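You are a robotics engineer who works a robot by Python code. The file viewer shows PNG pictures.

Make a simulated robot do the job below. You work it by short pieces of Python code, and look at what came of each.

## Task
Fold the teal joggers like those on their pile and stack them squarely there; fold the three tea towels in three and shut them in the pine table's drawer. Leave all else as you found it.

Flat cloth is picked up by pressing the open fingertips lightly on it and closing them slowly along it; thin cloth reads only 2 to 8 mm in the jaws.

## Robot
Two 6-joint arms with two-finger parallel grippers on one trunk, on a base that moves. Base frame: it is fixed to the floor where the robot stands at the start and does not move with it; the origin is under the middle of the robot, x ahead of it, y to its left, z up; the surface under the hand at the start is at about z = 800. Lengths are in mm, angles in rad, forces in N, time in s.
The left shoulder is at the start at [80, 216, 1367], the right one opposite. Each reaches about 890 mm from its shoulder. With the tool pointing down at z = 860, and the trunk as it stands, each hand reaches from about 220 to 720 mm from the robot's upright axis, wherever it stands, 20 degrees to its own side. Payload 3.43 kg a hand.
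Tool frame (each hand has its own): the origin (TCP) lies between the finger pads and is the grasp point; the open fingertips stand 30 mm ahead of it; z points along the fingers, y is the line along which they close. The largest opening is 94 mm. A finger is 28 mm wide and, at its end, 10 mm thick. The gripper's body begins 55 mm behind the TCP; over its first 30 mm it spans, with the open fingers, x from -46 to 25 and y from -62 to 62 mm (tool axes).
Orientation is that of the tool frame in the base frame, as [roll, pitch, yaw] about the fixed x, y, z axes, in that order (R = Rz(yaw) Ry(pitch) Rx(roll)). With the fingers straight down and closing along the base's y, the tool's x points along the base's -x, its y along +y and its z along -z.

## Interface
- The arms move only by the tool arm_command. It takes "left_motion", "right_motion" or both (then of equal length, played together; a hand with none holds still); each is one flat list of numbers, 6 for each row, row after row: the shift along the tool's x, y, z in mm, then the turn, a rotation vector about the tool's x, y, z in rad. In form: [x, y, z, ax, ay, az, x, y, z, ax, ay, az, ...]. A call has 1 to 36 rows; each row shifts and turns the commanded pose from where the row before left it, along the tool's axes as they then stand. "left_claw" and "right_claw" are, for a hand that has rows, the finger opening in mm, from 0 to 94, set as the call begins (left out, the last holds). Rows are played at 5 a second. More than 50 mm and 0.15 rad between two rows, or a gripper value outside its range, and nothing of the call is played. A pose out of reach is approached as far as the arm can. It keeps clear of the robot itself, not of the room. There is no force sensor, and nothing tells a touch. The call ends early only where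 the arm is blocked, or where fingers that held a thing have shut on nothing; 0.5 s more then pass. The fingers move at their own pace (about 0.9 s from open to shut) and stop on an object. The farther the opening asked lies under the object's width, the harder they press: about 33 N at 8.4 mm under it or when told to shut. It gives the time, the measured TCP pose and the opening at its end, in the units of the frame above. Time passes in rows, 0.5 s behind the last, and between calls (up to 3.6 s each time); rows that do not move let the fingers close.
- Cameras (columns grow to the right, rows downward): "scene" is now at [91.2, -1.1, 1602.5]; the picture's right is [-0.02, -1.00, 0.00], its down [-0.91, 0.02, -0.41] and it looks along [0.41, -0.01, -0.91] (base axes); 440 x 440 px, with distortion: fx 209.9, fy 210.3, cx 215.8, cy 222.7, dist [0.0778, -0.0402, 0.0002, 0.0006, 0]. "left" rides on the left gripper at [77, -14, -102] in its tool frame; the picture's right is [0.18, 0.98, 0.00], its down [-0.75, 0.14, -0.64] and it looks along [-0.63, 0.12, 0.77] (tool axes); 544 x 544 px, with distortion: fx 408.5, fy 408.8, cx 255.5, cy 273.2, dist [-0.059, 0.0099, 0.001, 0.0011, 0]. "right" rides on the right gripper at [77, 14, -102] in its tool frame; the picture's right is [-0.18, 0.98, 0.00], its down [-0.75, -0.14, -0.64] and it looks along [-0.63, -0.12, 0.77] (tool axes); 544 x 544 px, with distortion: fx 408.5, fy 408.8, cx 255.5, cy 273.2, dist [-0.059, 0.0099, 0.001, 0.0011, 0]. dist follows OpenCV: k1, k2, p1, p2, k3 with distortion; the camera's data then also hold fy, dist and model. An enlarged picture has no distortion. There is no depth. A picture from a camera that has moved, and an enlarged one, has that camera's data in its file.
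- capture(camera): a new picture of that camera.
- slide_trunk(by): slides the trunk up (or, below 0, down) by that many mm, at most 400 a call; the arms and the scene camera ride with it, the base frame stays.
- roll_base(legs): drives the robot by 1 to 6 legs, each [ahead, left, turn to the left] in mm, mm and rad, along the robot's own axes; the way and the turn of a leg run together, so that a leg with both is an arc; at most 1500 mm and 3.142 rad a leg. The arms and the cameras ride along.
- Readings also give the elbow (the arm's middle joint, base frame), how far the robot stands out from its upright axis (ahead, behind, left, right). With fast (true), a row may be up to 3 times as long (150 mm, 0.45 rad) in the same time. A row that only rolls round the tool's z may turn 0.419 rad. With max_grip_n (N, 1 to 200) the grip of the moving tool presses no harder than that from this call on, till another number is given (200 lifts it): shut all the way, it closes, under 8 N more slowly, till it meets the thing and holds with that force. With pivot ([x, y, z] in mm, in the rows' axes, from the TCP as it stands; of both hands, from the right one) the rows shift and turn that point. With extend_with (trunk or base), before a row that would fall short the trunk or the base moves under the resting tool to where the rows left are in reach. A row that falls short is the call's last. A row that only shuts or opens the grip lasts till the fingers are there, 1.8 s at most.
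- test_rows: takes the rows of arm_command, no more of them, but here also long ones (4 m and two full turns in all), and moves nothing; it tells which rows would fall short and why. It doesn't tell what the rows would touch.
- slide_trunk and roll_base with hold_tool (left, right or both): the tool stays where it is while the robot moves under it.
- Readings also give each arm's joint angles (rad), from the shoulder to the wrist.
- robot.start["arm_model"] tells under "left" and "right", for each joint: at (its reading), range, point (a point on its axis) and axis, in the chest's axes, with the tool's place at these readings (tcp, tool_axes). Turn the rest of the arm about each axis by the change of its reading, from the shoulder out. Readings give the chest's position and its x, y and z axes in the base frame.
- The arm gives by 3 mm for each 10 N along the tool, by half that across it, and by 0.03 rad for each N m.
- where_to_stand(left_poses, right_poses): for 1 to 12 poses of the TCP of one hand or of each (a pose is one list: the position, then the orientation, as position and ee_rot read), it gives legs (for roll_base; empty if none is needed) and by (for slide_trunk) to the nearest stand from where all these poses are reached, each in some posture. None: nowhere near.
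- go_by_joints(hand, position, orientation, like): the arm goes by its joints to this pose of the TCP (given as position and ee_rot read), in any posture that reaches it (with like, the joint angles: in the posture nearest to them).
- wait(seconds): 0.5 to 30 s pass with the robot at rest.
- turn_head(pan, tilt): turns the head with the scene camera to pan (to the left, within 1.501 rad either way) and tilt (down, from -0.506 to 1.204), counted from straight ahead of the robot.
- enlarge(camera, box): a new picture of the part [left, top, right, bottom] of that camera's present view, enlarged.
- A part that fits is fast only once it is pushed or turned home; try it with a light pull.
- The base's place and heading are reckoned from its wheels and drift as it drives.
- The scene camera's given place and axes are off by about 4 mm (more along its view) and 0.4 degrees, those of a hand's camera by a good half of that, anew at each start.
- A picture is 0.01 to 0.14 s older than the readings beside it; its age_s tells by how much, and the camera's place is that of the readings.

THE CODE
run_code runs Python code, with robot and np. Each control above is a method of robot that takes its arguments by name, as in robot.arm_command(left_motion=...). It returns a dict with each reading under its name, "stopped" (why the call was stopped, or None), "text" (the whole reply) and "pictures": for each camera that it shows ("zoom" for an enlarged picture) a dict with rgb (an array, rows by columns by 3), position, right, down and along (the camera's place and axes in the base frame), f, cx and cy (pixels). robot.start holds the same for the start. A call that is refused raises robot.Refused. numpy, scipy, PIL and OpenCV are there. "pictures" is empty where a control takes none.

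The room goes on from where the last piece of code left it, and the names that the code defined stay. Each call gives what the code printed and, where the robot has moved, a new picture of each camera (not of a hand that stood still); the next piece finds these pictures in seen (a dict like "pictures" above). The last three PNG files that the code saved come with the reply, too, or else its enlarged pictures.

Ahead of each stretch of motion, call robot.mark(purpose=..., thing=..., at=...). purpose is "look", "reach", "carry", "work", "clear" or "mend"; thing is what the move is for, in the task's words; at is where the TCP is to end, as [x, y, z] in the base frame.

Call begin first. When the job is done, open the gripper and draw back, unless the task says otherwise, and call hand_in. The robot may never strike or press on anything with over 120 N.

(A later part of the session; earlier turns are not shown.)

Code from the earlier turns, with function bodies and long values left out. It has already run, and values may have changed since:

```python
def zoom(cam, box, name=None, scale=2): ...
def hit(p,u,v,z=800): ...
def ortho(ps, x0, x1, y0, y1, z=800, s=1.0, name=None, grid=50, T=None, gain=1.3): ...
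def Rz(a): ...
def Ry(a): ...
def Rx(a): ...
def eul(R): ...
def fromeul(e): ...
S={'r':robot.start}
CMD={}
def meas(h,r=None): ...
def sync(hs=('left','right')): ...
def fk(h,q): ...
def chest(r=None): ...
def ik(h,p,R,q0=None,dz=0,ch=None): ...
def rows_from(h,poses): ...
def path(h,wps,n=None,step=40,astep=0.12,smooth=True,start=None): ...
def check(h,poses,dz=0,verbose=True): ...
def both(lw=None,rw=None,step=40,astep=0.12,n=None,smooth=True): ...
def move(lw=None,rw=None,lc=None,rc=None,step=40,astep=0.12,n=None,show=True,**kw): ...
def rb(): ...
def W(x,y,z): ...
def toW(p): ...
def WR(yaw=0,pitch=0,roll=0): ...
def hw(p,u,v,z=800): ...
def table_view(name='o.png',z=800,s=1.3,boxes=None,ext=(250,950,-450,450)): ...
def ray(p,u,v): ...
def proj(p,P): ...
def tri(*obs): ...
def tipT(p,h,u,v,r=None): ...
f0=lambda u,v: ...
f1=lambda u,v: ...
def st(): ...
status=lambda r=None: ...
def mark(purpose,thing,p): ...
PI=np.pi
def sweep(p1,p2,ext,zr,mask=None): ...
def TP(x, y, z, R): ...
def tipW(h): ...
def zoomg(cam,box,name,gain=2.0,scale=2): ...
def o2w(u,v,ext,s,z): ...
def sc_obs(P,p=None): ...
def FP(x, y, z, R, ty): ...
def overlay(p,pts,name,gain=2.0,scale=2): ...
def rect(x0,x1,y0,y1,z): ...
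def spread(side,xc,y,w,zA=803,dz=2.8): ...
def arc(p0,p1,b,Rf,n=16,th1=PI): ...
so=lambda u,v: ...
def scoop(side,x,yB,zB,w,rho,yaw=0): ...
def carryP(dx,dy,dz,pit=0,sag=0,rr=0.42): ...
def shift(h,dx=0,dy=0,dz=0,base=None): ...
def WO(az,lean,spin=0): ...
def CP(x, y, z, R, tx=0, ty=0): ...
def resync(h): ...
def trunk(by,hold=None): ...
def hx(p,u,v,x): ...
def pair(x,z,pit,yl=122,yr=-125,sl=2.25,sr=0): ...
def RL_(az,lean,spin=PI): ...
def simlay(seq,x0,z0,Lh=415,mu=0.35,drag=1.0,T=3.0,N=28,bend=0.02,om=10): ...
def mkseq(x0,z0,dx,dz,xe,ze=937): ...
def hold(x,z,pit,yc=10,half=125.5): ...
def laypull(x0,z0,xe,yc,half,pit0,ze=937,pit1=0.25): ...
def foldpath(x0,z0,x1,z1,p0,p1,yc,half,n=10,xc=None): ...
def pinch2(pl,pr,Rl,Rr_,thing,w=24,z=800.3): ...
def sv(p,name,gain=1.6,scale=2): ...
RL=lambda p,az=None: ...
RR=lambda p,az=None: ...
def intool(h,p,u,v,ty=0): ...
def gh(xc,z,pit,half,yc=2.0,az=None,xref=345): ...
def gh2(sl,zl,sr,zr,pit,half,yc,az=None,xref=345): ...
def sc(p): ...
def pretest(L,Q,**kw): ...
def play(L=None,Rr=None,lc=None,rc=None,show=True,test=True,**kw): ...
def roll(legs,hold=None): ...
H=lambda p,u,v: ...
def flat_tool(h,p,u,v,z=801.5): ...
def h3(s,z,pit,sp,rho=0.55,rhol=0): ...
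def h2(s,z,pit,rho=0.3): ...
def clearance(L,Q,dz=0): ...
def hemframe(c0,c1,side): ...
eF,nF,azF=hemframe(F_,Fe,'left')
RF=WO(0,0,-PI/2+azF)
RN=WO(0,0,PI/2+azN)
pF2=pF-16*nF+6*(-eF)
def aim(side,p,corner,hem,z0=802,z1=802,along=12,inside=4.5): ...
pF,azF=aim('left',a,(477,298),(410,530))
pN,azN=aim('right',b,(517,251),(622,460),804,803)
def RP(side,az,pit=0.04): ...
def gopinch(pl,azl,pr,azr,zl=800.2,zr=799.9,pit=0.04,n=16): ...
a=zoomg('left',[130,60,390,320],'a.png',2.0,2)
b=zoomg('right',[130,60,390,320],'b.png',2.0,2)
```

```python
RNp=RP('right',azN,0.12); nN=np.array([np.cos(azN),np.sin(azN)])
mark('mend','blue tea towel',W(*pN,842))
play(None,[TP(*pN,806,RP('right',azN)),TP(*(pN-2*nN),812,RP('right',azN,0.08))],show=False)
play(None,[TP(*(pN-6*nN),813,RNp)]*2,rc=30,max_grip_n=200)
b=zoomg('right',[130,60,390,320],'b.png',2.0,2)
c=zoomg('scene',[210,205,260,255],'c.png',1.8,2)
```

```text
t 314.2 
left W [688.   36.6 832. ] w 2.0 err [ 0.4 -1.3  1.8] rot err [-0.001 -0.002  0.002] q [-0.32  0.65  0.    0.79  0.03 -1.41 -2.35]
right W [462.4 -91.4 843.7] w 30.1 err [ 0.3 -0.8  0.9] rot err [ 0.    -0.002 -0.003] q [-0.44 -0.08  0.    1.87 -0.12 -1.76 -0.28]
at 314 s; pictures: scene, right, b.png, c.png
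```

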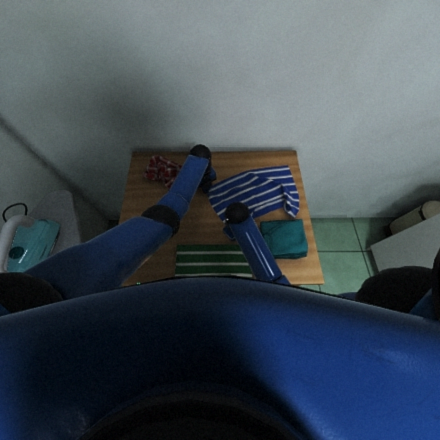

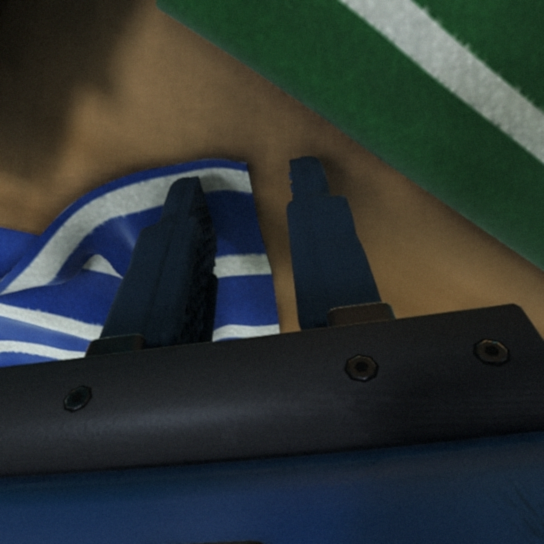

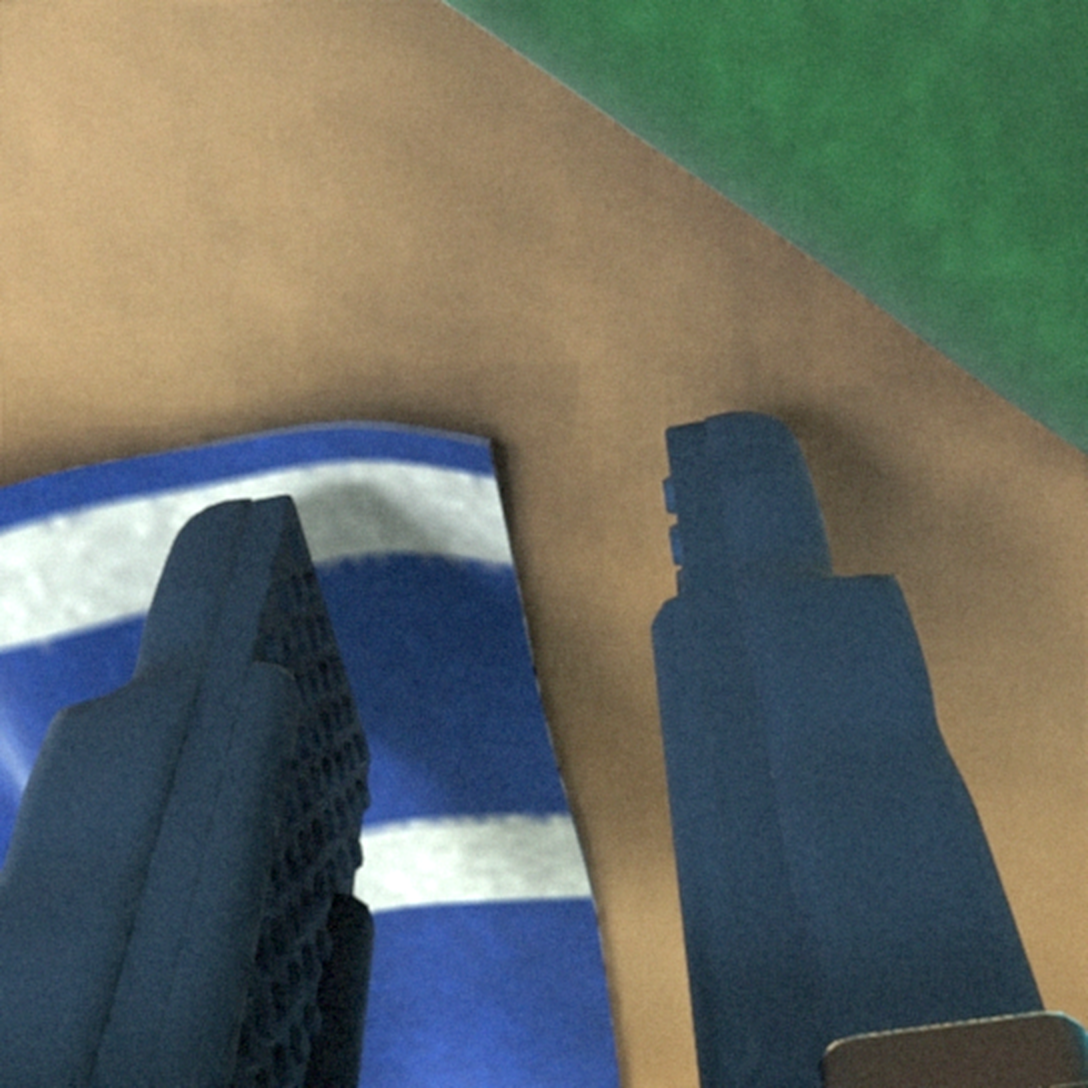

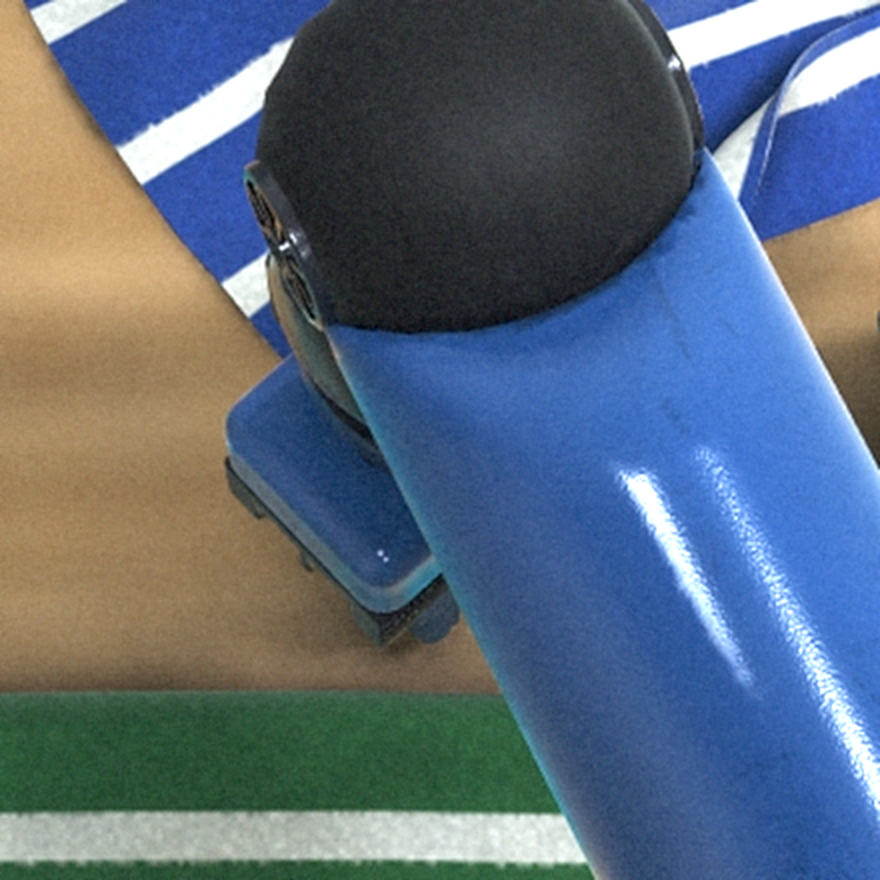

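```python
c0=hw(b,491/2,438/2,804)[:2]; c1=hw(b,560/2,770/2,802)[:2]; e,n,az=hemframe(c0,c1,'right'); print(c0,az)
azD=az+0.55; nD=np.array([np.cos(azD),np.sin(azD)]); tD=np.array([-nD[1],nD[0]])
pD=c0+7.5*nD+2*tD; print(pD,azD)
move(None,[TP(*pD,812,RP('right',azD,0.02))],rc=24,step=10,astep=0.13)
b=zoomg('right',[130,60,390,320],'b.png',2.0,2)
```

```text
[ 455.5 -104.6] -0.8744154765169678
[ 463.24628867 -105.09498664] -0.3244154765169678
t 315.6 
left W [688.   36.5 832. ] w 2.0 err [ 0.4 -1.4  1.8] rot err [-0.001 -0.002  0.002] q [-0.32  0.65  0.    0.79  0.03 -1.41 -2.35]
right W [ 462.7 -105.6  842.7] w 23.9 err [ 0.  -0.7  0.7] rot err [-0.    -0.     0.003] q [-0.34 -0.08  0.    1.87 -0.01 -1.78 -0.9 ]
at 316 s; pictures: scene, right, b.png
```

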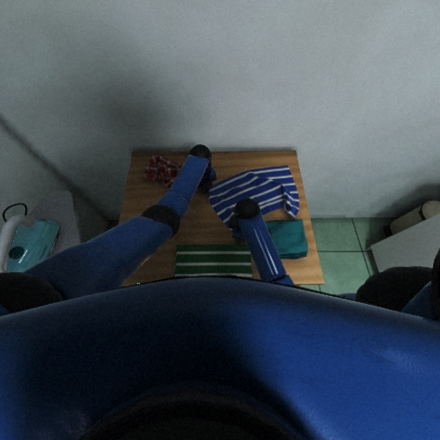

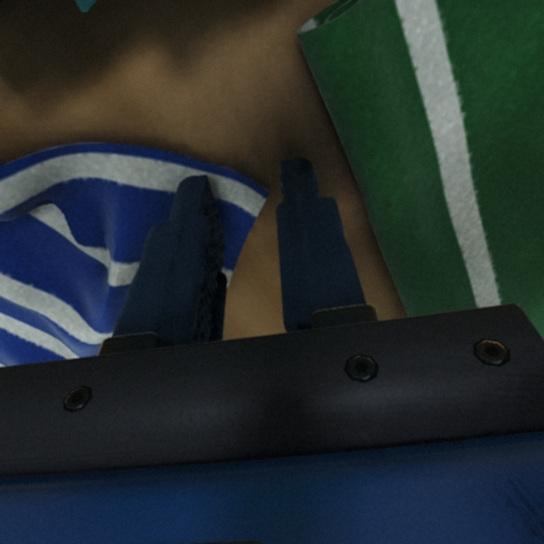

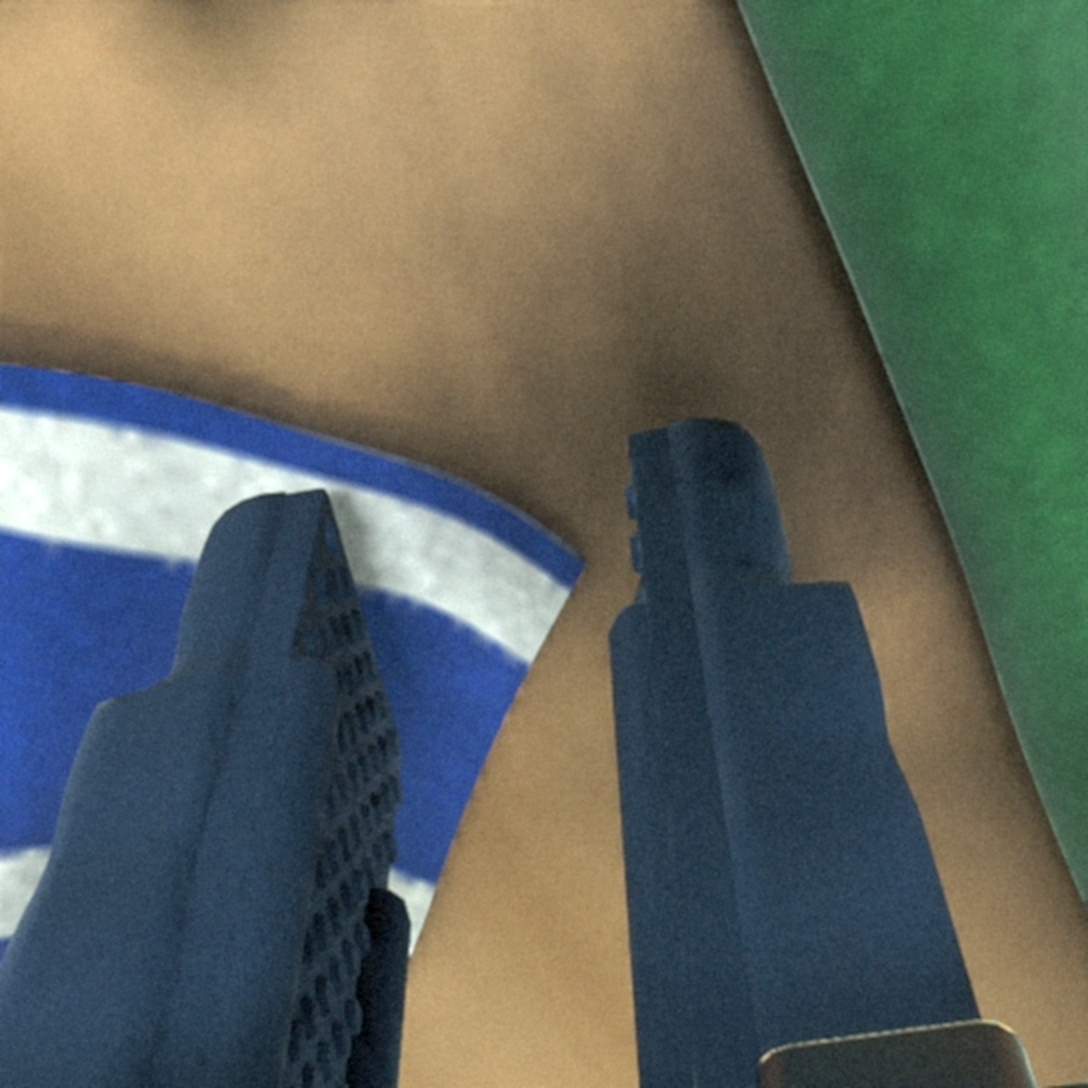

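```python
gopinch(None,0,pD,azD,zr=799.8,pit=0.02)
b=zoomg('right',[130,60,390,320],'b.png',2.0,2)
```

```text
t 316.5 
left W [688.   36.6 832. ] w 2.0 err [ 0.4 -1.3  1.8] rot err [-0.001 -0.002  0.002] q [-0.32  0.65  0.    0.79  0.03 -1.41 -2.35]
right W [ 463.  -105.5  831.5] w 24.1 err [ 0.3 -0.6  1.7] rot err [-0.001 -0.002  0.001] q [-0.34 -0.09  0.    1.84 -0.01 -1.74 -0.9 ]
t 318.7 
left W [688.   36.6 832. ] w 2.0 err [ 0.4 -1.3  1.8] rot err [-0.001 -0.002  0.002] q [-0.32  0.65  0.    0.79  0.03 -1.41 -2.35]
right W [ 463.1 -105.2  831.8] w 1.6 err [ 0.4 -0.3  2. ] rot err [-0.    -0.     0.001] q [-0.34 -0.09  0.    1.84 -0.01 -1.74 -0.9 ]
at 319 s; pictures: scene, right, b.png
```

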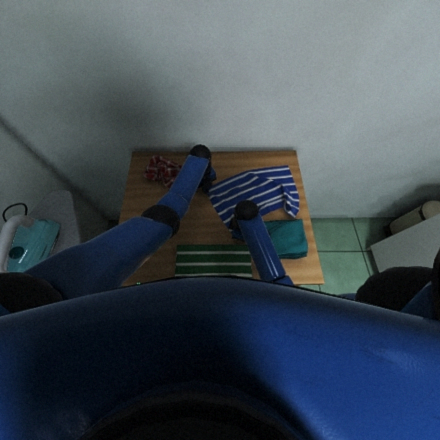

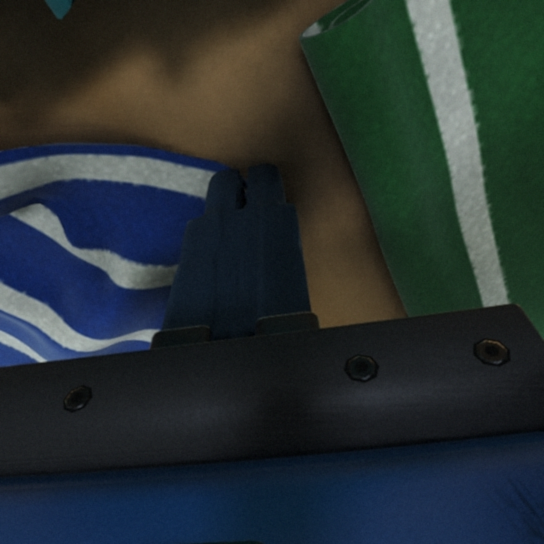

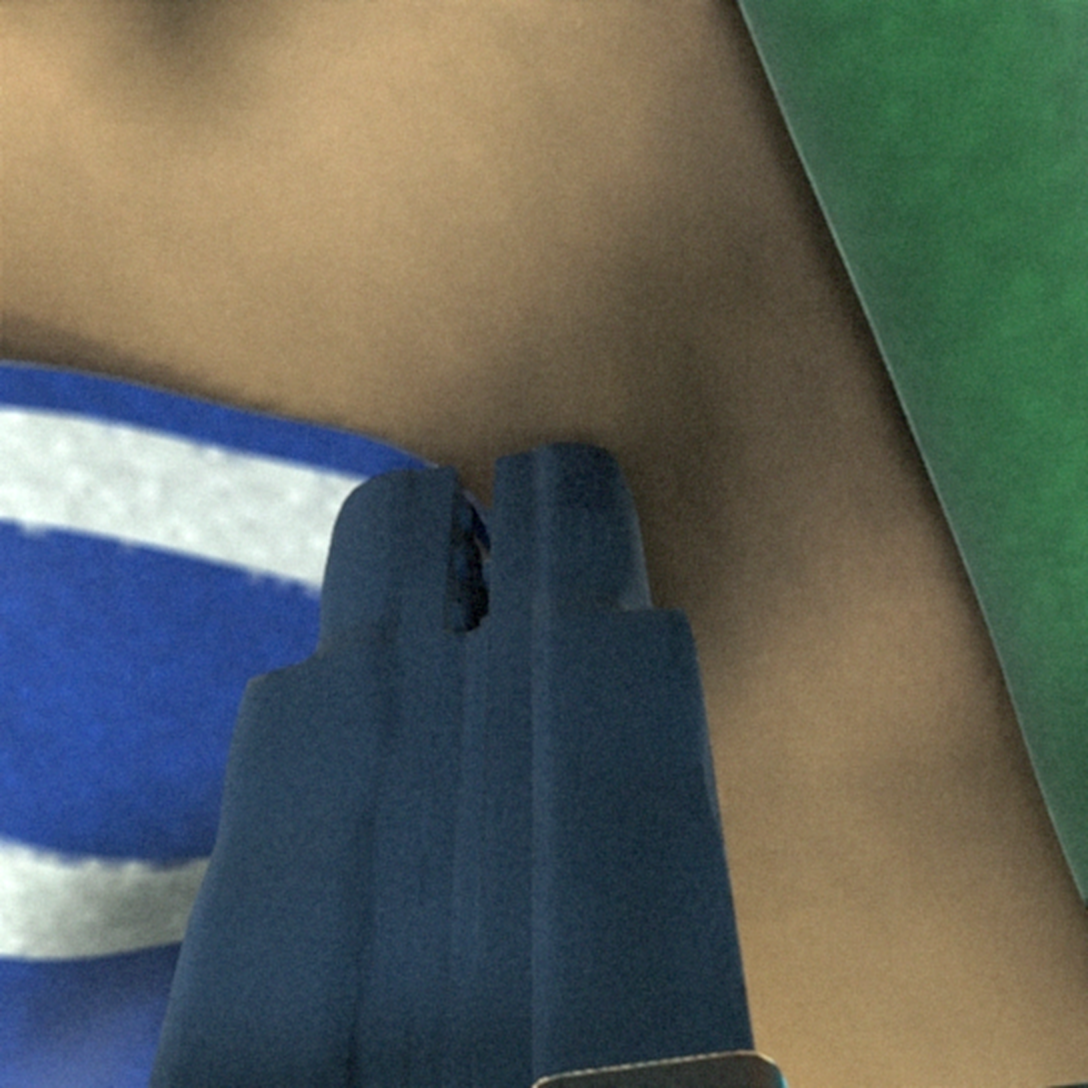

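```python
def holdb(x,z,pit,yc=0,half=135,rho=-0.4):
    return TP(x,yc+half,z,WR(-PI/2,pit)),TP(x,yc-half,z,WR(PI/2,pit)@Ry(rho))
hl,hr=holdb(680,1125,0.75,-5,134)
lw=[TP(688,38,835,WO(-1.0,0.08,-PI/2)),TP(690,75,930,WO(-0.55,0.3,-PI/2)),TP(685,115,1030,WO(-0.2,0.55,-PI/2)),hl]
rw=[TP(466,-104,835,WO(-0.3,0.06,PI/2)@Ry(-0.05)),TP(525,-130,930,WO(-0.3,0.35,PI/2)@Ry(-0.2)),TP(615,-140,1030,WO(-0.12,0.6,PI/2)@Ry(-0.35)),hr]
L,Q=both(lw,rw,36,0.13)
print(len(L),check('left',L)[0],check('right',Q)[0],clearance(L,Q),[round(np.linalg.norm(l[0]+30*l[1][:,2]-q[0]-30*q[1][:,2])) for l,q in zip(L,Q)])
```

```text
13 1.7819043120142022e-11 1.7462117931592824e-11 [221. 233. 247. 262. 265. 262. 262. 265. 271. 274. 275. 277. 280.] [264, 261, 258, 256, 257, 254, 252, 254, 260, 262, 263, 265, 268]
at 319 s; pictures: none, as the robot has not moved
```

```python
mark('work','blue tea towel',W(585,-130,1280))
play(L,Q,lc=0,rc=0,max_grip_n=32)
trunk(120)
st()
c=zoomg('scene',[160,100,290,230],'c.png',1.8,2)
a=zoomg('left',[0,0,544,400],'a.png',1.8,1); b=zoomg('right',[0,0,544,400],'b.png',1.8,1)
```

```text
t 322.3 
left W [ 659.5  126.9 1146.6] w 2.0 err [-0.  -2.1 -0.4] rot err [-0.005 -0.002  0.002] q [-0.24  0.38  0.    2.16 -0.16 -1.8  -1.43]
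right W [ 661.  -152.  1145.2] w 1.1 err [-0.2 -1.3 -0. ] rot err [ 0.004 -0.003  0.001] q [ 0.05  0.35  0.    2.15  0.44 -1.74 -1.52]
chest z 1497.8
t 324.7 
left W [ 659.7  127.1 1266.3] w 2.0 err [-0.3 -1.   0.7] rot err [0. 0. 0.] q [-0.24  0.38  0.    2.16 -0.16 -1.8  -1.43]
right W [ 661.2 -151.9 1265. ] w 1.1 err [-0.3 -1.   0.7] rot err [0. 0. 0.] q [ 0.05  0.35  0.    2.15  0.44 -1.74 -1.52]
at 327 s; pictures: scene, right, left, c.png, a.png, b.png
```

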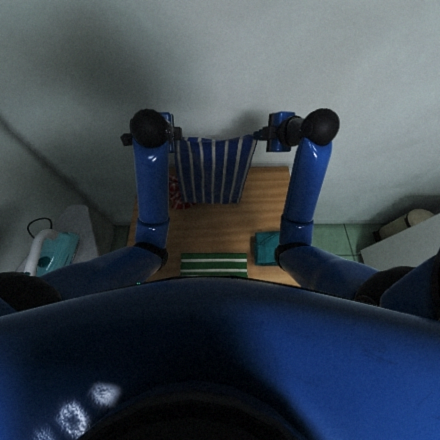

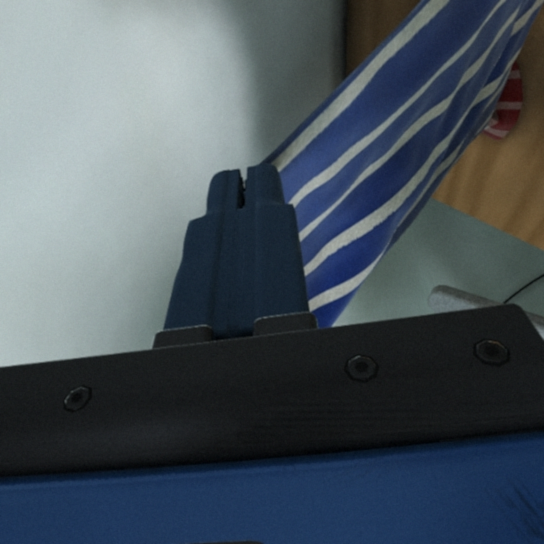

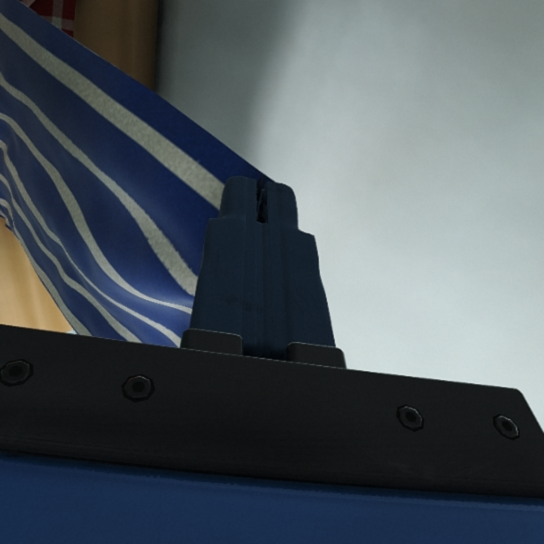

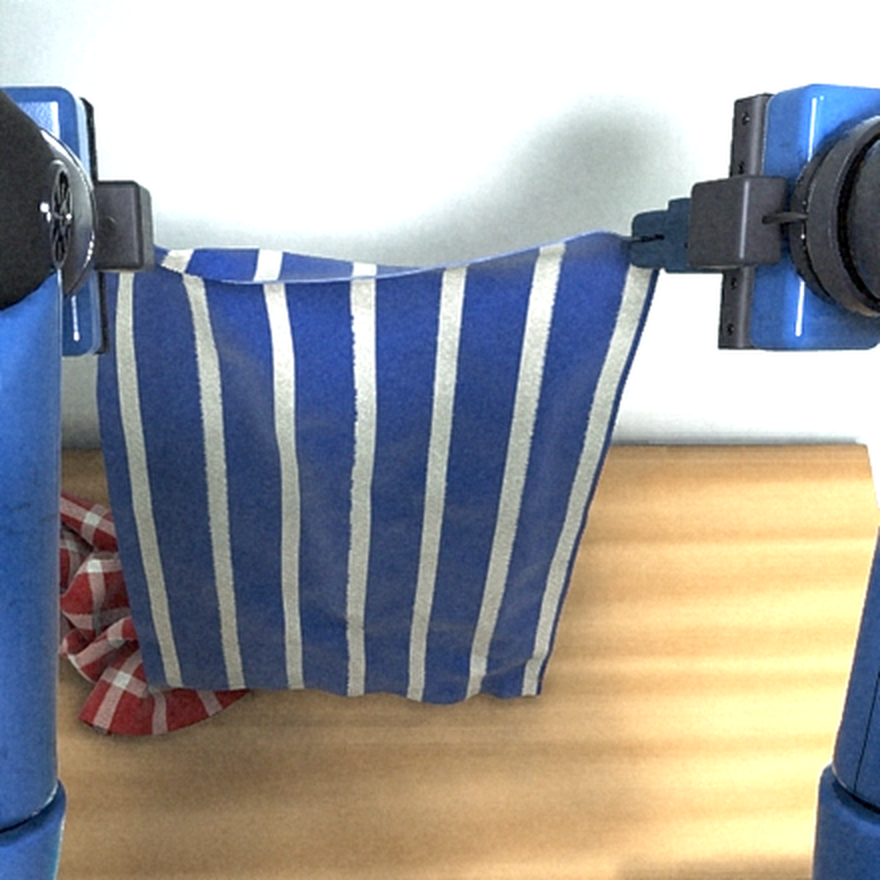

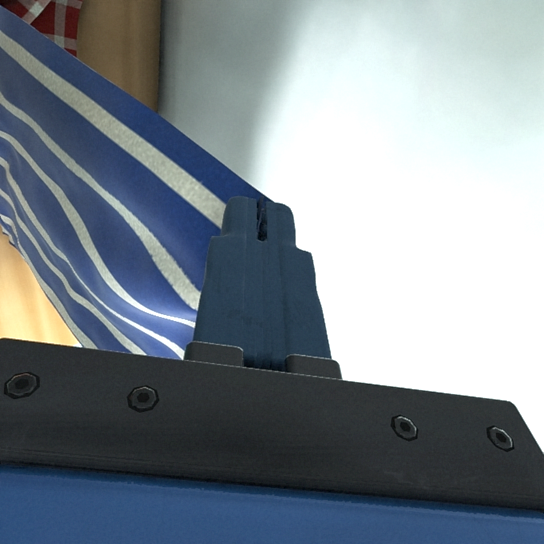

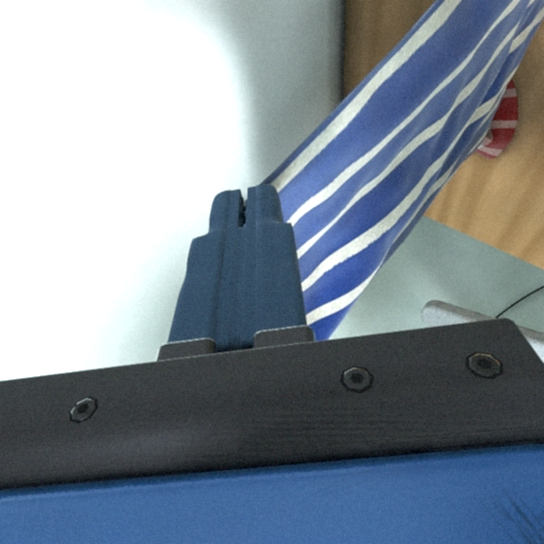

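```python
print(tipW('left'),tipW('right'),[hx(c,u/2,v/2,x_) for u,v in ((540,694),(150,686),(350,696)) for x_ in (670,685)])
print(S['r']['robot x, y, heading'])
w=holdb(680,1285,0.8,-5,137.5)
mark('carry','blue tea towel',W(600,-140,1300))
move([w[0]],[w[1]],step=25)
r=roll([[-75,0,-0.014]])
st(); print(tipW('left'),tipW('right'))
c=zoomg('scene',[150,100,290,290],'c.png',1.8,2)
zs,raw=table_view(ext=(230,950,-450,420),s=1.2,boxes=[[130,140,300,290]])
```

```text
[ 680.2  127.1 1244.4] [ 680.1 -140.1 1244.9] [array([ 670. , -122.4,  827.2]), array([ 685. , -126. ,  800.4]), array([670. , 157.1, 843.9]), array([685. , 161.7, 817.5]), array([670. ,  15. , 826.8]), array([685. ,  15.5, 799.9])]
[92.3, 64.2, -0.248]
t 328.6 
left W [ 657.6  131.1 1307.2] w 2.0 err [-0.9 -1.4  1.3] rot err [0.005 0.001 0.   ] q [-0.24  0.44  0.    2.22 -0.18 -1.87 -1.46]
right W [ 659.3 -155.7 1305.8] w 1.1 err [-0.9 -1.5  1.5] rot err [-0.003  0.003  0.001] q [ 0.06  0.42  0.    2.2   0.45 -1.82 -1.5 ]
base [13.9, 75.7, -0.263] 
t 330.7 
left W [ 575.6  121.8 1310.5] w 2.0 err [-0.3 -1.   0.7] rot err [0. 0. 0.] q [-0.24  0.44  0.    2.22 -0.18 -1.87 -1.46]
right W [ 573.4 -165.4 1309.3] w 1.1 err [-0.3 -1.   0.7] rot err [0. 0. 0.] q [ 0.06  0.41  0.    2.21  0.45 -1.82 -1.5 ]
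[ 597.2  121.6 1289.7] [ 593.4 -154.1 1290.1]
at 333 s; pictures: scene, right, left, c.png, o.png
```

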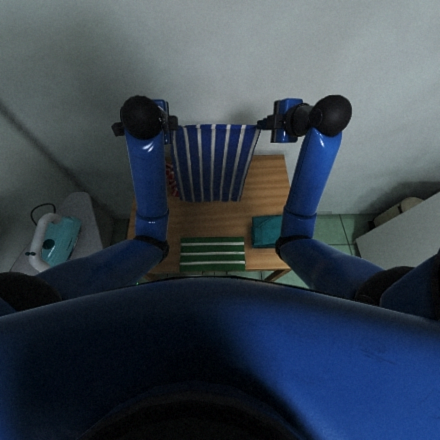

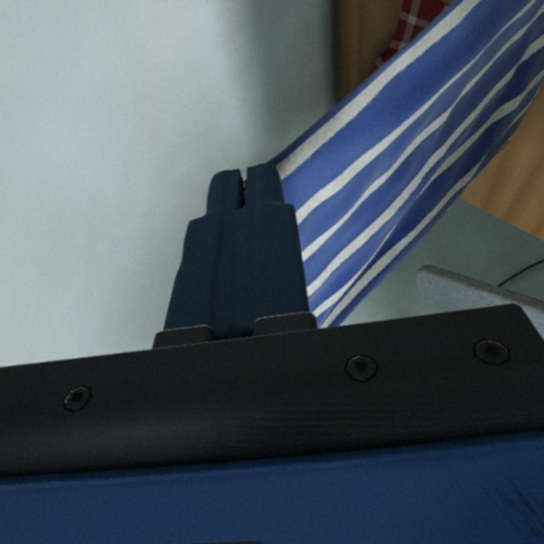

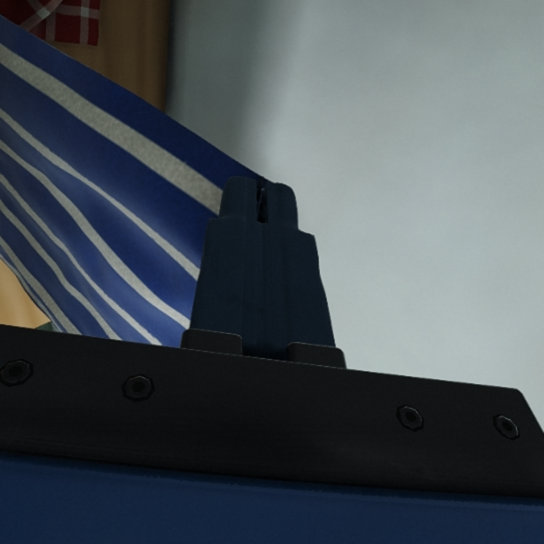

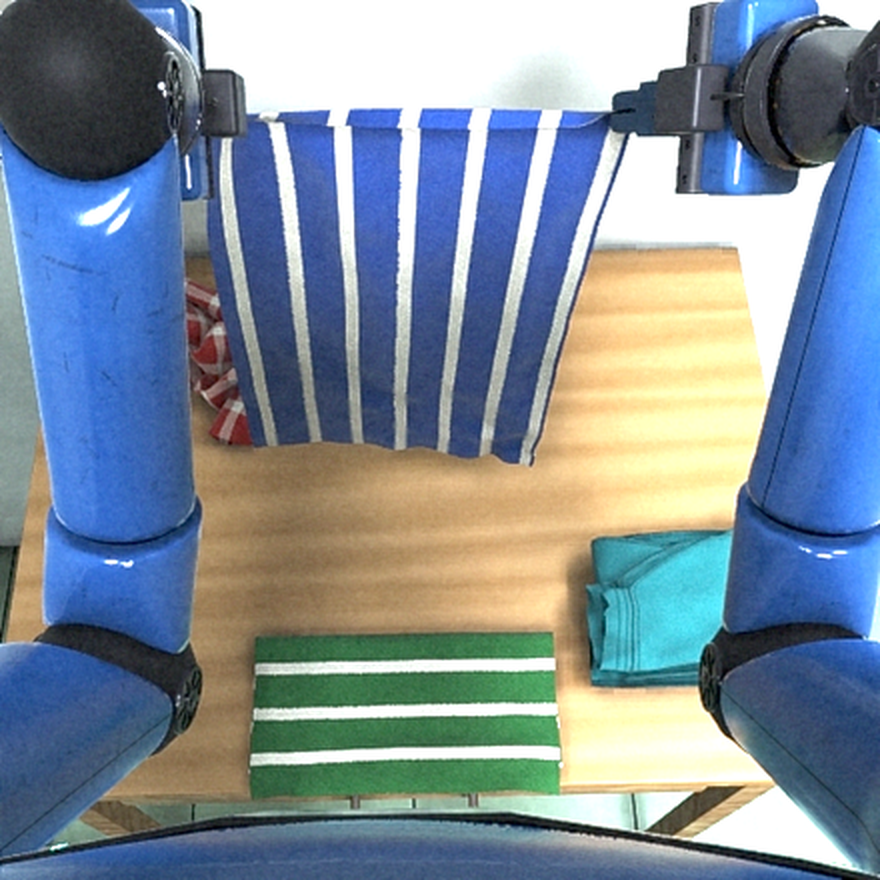

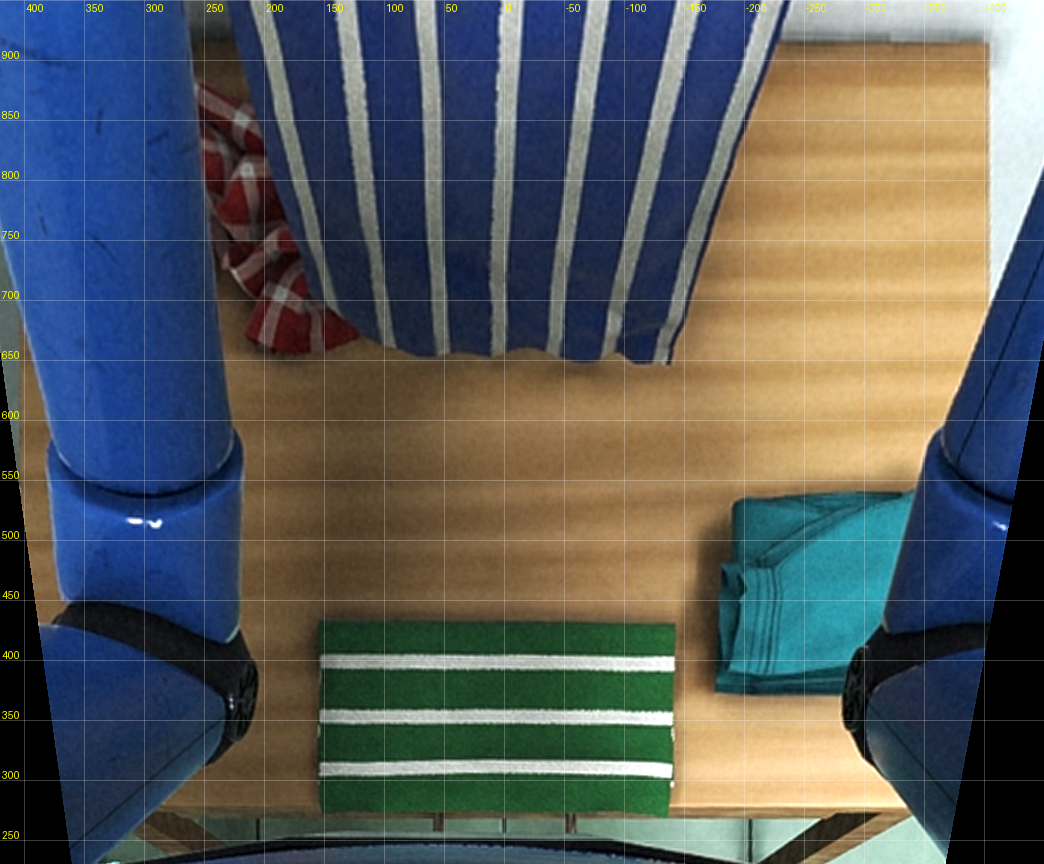

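```python
c=zoomg('scene',[160,105,275,220],'c.png',1.6,2)
a=zoomg('left',[0,0,400,400],'a.png',1.8,2); b=zoomg('right',[144,0,544,400],'b.png',1.8,2)
```

```text
at 334 s; pictures: c.png, a.png, b.png
```

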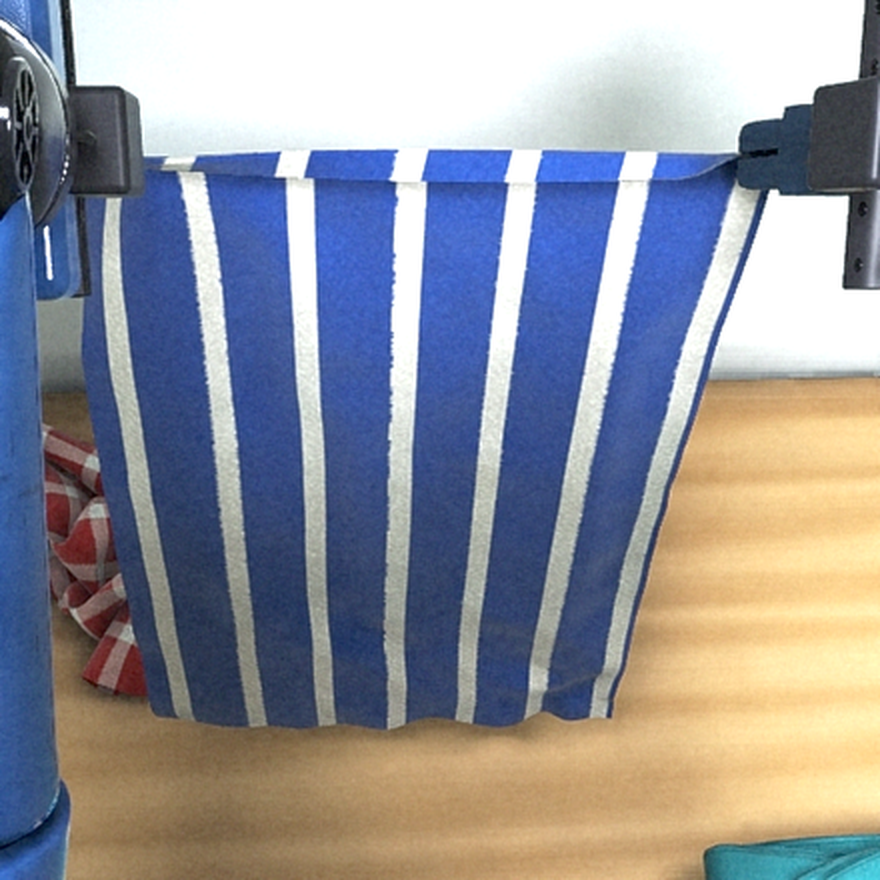

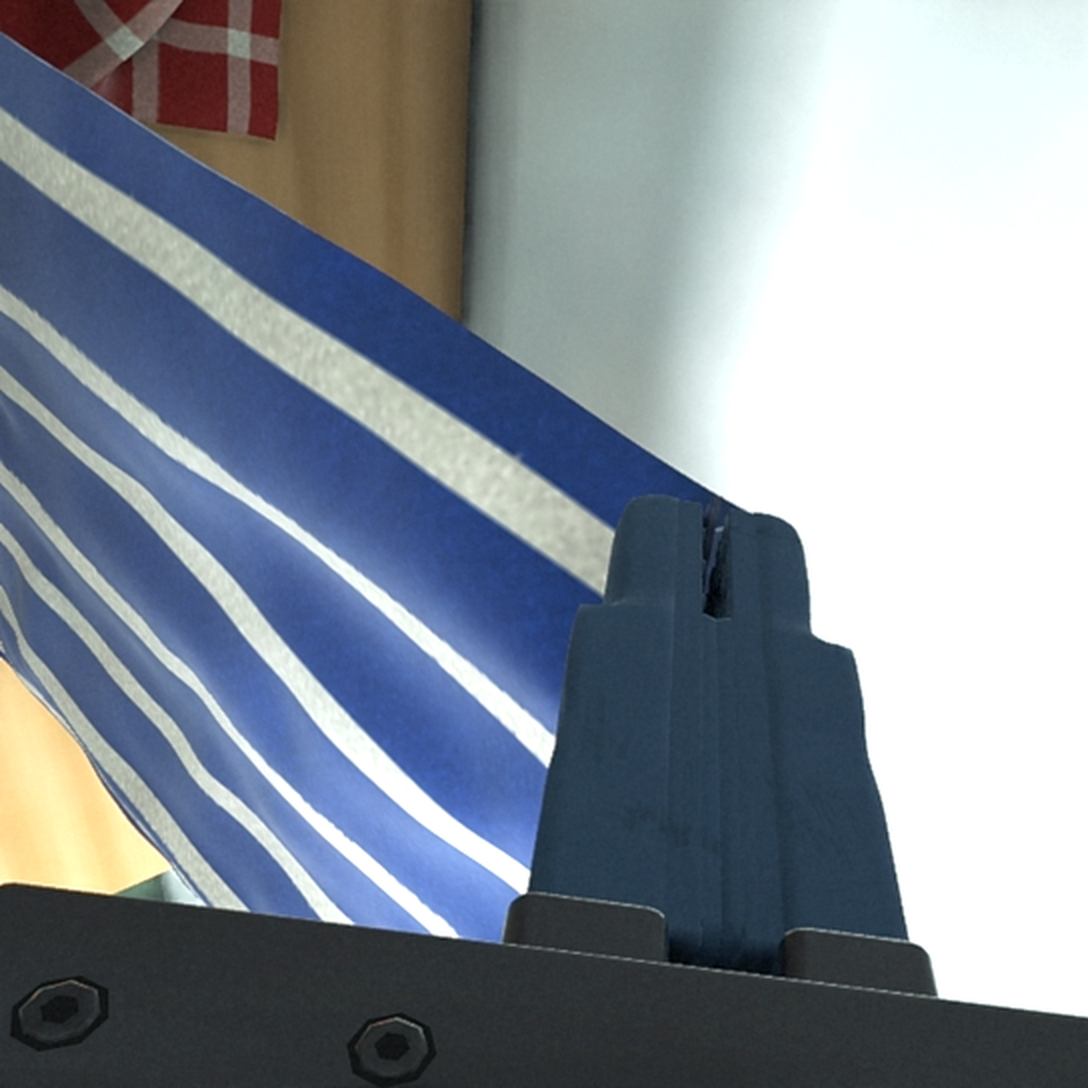

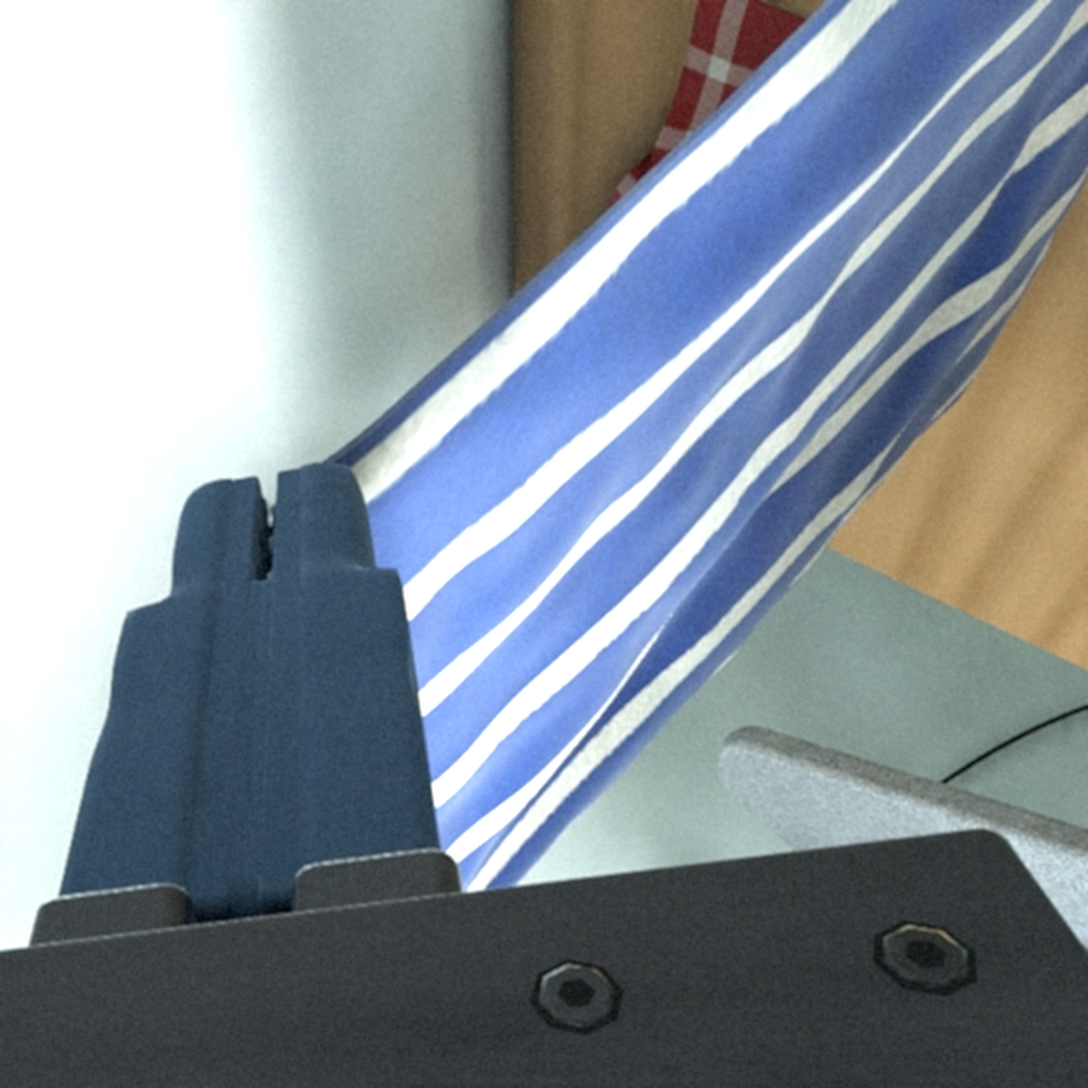

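```python
for nm,u,v in [('Ltop',83,330),('Lbot',157,716),('Rtop',768,195),('Rmid',680,460),('Rbot',612,718),('s4top',408,185),('s4bot',395,727)]: print(nm,hx(c,u/2,v/2,595))
print(tipW('left'),tipW('right'))
def holdb(x,z,pit,yc=0,half=137.5,rho=-0.4,dxr=0,dzr=0):
    return TP(x,yc+half,z,WR(-PI/2,pit)),TP(x+dxr,yc-half,z+dzr,WR(PI/2,pit)@Ry(rho))
for args in [(590,1286,0.8),(525,1256,0.8),(473,1201,0.8),(438,1143,0.7),(285,950,0.4),(285,950,0.3),(330,930,0.1),(400,860,-0.3),(420,822,-0.5),(420,822,-0.35)]:
    L_,R_=holdb(*args); print(args,[(round(e,1),q.round(2)) for e,q in (check('left',[L_],verbose=False),check('right',[R_],verbose=False))])
```

```text
Ltop [ 595.   132.1 1199.4]
Lbot [595.  150.  873.7]
Rtop [ 595.  -150.2 1265.1]
Rmid [ 595.  -138.3 1105.5]
Rbot [ 595.  -131.1  859.2]
s4top [ 595.    -8.4 1273.2]
s4bot [595.    4.3 853.9]
[ 597.2  121.6 1289.7] [ 593.4 -154.1 1290.1]
(590, 1286, 0.8) [(np.float64(0.0), array([-0.2 ,  0.42,  0.  ,  2.25, -0.16, -1.88, -1.47])), (np.float64(0.0), array([ 0.02,  0.4 ,  0.  ,  2.21,  0.43, -1.8 , -1.49]))]
(525, 1256, 0.8) [(np.float64(0.0), array([-0.25,  0.22,  0.  ,  2.44, -0.19, -1.88, -1.45])), (np.float64(0.0), array([ 0.03,  0.2 ,  0.  ,  2.4 ,  0.44, -1.8 , -1.49]))]
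(473, 1201, 0.8) [(np.float64(0.0), array([-0.31, -0.04,  0.  ,  2.52, -0.22, -1.71, -1.38])), (np.float64(0.0), array([ 0.04, -0.06,  0.  ,  2.49,  0.43, -1.64, -1.57]))]
(438, 1143, 0.7) [(np.float64(0.0), array([-0.33, -0.19,  0.  ,  2.5 , -0.21, -1.64, -1.32])), (np.float64(0.0), array([ 0.04, -0.21,  0.  ,  2.46,  0.43, -1.57, -1.61]))]
(285, 950, 0.4) [(np.float64(0.0), array([-0.55, -0.61,  0.  ,  2.25, -0.21, -1.31, -0.99])), (np.float64(0.0), array([ 0.08, -0.63,  0.  ,  2.21,  0.46, -1.25, -1.81]))]
(285, 950, 0.3) [(np.float64(0.0), array([-0.48, -0.55,  0.  ,  2.25, -0.14, -1.44, -1.08])), (np.float64(0.0), array([ 0.07, -0.58,  0.  ,  2.2 ,  0.43, -1.38, -1.73]))]
(330, 930, 0.1) [(np.float64(0.0), array([-0.31, -0.3 ,  0.  ,  2.05, -0.03, -1.66, -1.26])), (np.float64(0.0), array([ 0.04, -0.32,  0.  ,  2.01,  0.4 , -1.61, -1.6 ]))]
(400, 860, -0.3) [(np.float64(0.0), array([-0.18,  0.15,  0.  ,  1.34,  0.06, -1.79, -1.38])), (np.float64(0.0), array([ 0.02,  0.13,  0.  ,  1.3 ,  0.4 , -1.74, -1.53]))]
(420, 822, -0.5) [(np.float64(0.0), array([-0.16,  0.45,  0.  ,  0.7 ,  0.08, -1.65, -1.42])), (np.float64(0.0), array([ 0.02,  0.44,  0.  ,  0.66,  0.39, -1.61, -1.58]))]
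(420, 822, -0.35) [(np.float64(0.0), array([-0.17,  0.29,  0.  ,  1.01,  0.06, -1.65, -1.4 ])), (np.float64(0.0), array([ 0.02,  0.28,  0.  ,  0.96,  0.39, -1.6 , -1.58]))]
at 334 s; pictures: none, as the robot has not moved
```

```python
w=holdb(577,1277,0.8,0,137.5,-0.4,0,8)
mark('carry','blue tea towel',w[1][0])
move([w[0]],[w[1]],step=10,show=False)
seq=mkseq(577,1277,(65,52,35),(30,55,58),279,947)
wp=[holdb(x,z_,float(np.interp(z_,[947,1277],[0.25,0.8])),0,137.5,-0.4,0,8) for x,z_ in seq]
L=[w[0] for w in wp]; Q=[w[1] for w in wp]; print(check('left',L)[0],check('right',Q)[0],pretest(L,Q))
c=zoomg('scene',[160,105,275,220],'c.png',1.6,2)
```

```text
5.694665369771244e-12 1.0155407541006194e-12 every row is in reach
at 337 s; pictures: scene, right, left, c.png
```

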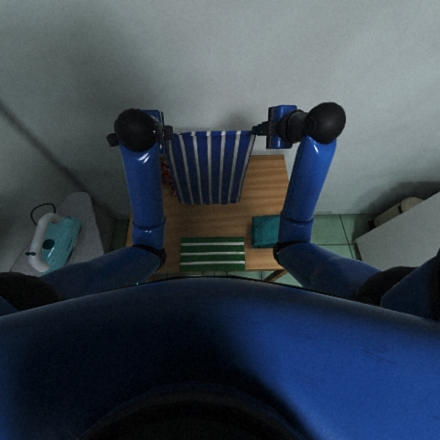

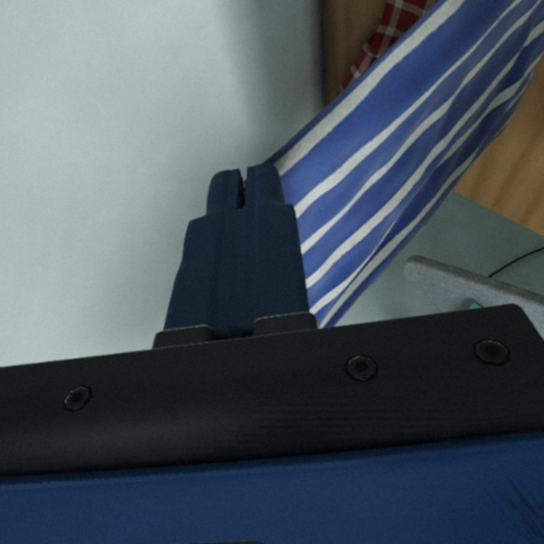

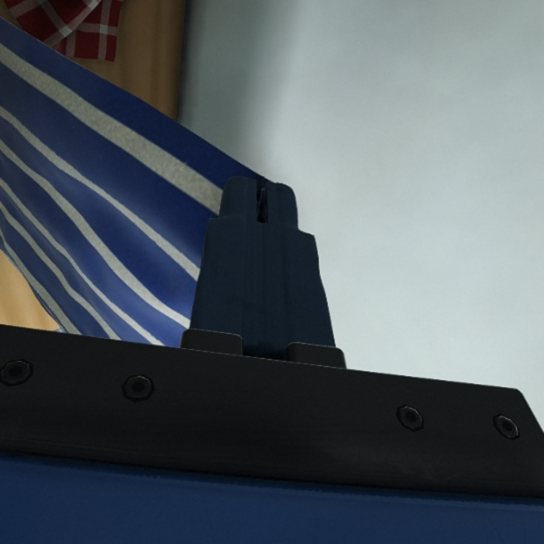

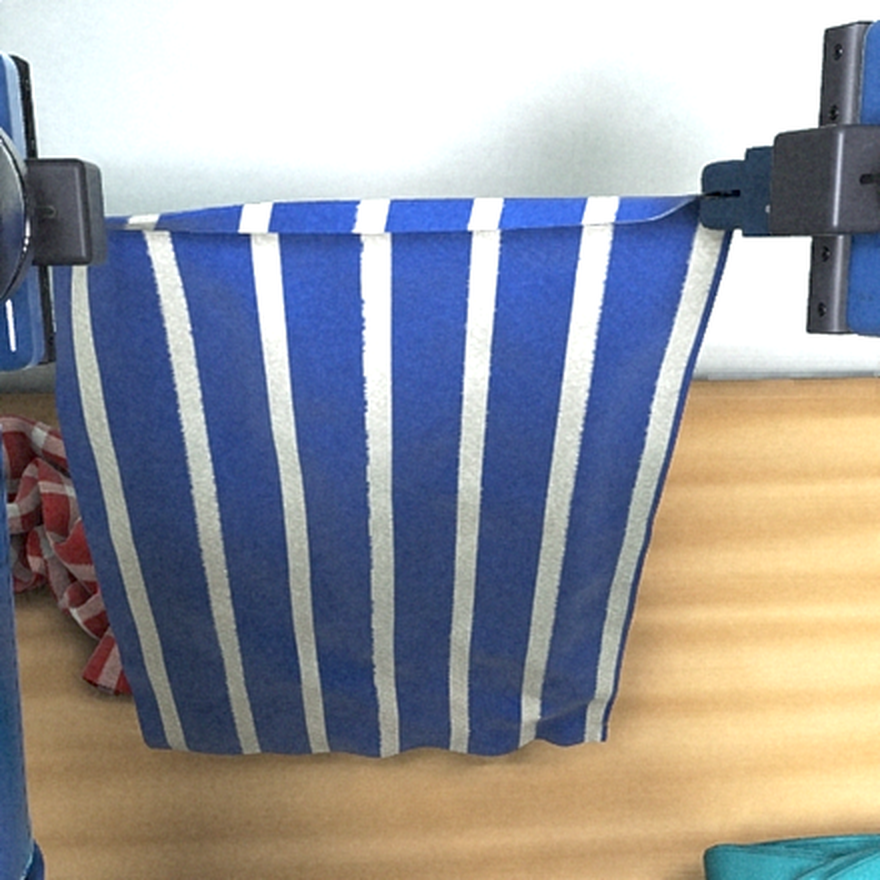

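```python
for nm,u,v in [('Lbot',146,746),('Rbot',608,741),('s4top',375,235),('s4bot',388,757)]: print(nm,hx(c,u/2,v/2,577))
mark('work','blue tea towel',Q[-1][0])
play(L,Q,fast=True)
a=zoomg('left',[0,0,544,400],'a.png',1.8,2); b=zoomg('right',[0,0,544,400],'b.png',1.8,2)
zs,raw=table_view(ext=(230,720,-280,280),s=1.9,boxes=[[160,180,270,290]])
```

```text
Lbot [577.  156.9 868.6]
Rbot [ 577.  -126.9  862.2]
s4top [ 577.     5.  1265.8]
s4bot [577.    9.2 848. ]
t 339.1 
left W [277.2 137.3 975.6] w 2.0 err [ 5.7 -0.2 -0.5] rot err [-0.002  0.003  0.   ] q [-0.46 -0.54  0.    2.25 -0.11 -1.48 -1.1 ]
right W [ 277.  -150.5  981.3] w 0.7 err [ 4.9 -1.3 -0.5] rot err [ 0.004  0.001 -0.002] q [ 0.08 -0.57  0.    2.23  0.43 -1.46 -1.71]
at 339 s; pictures: scene, right, left, a.png, b.png, o.png
```

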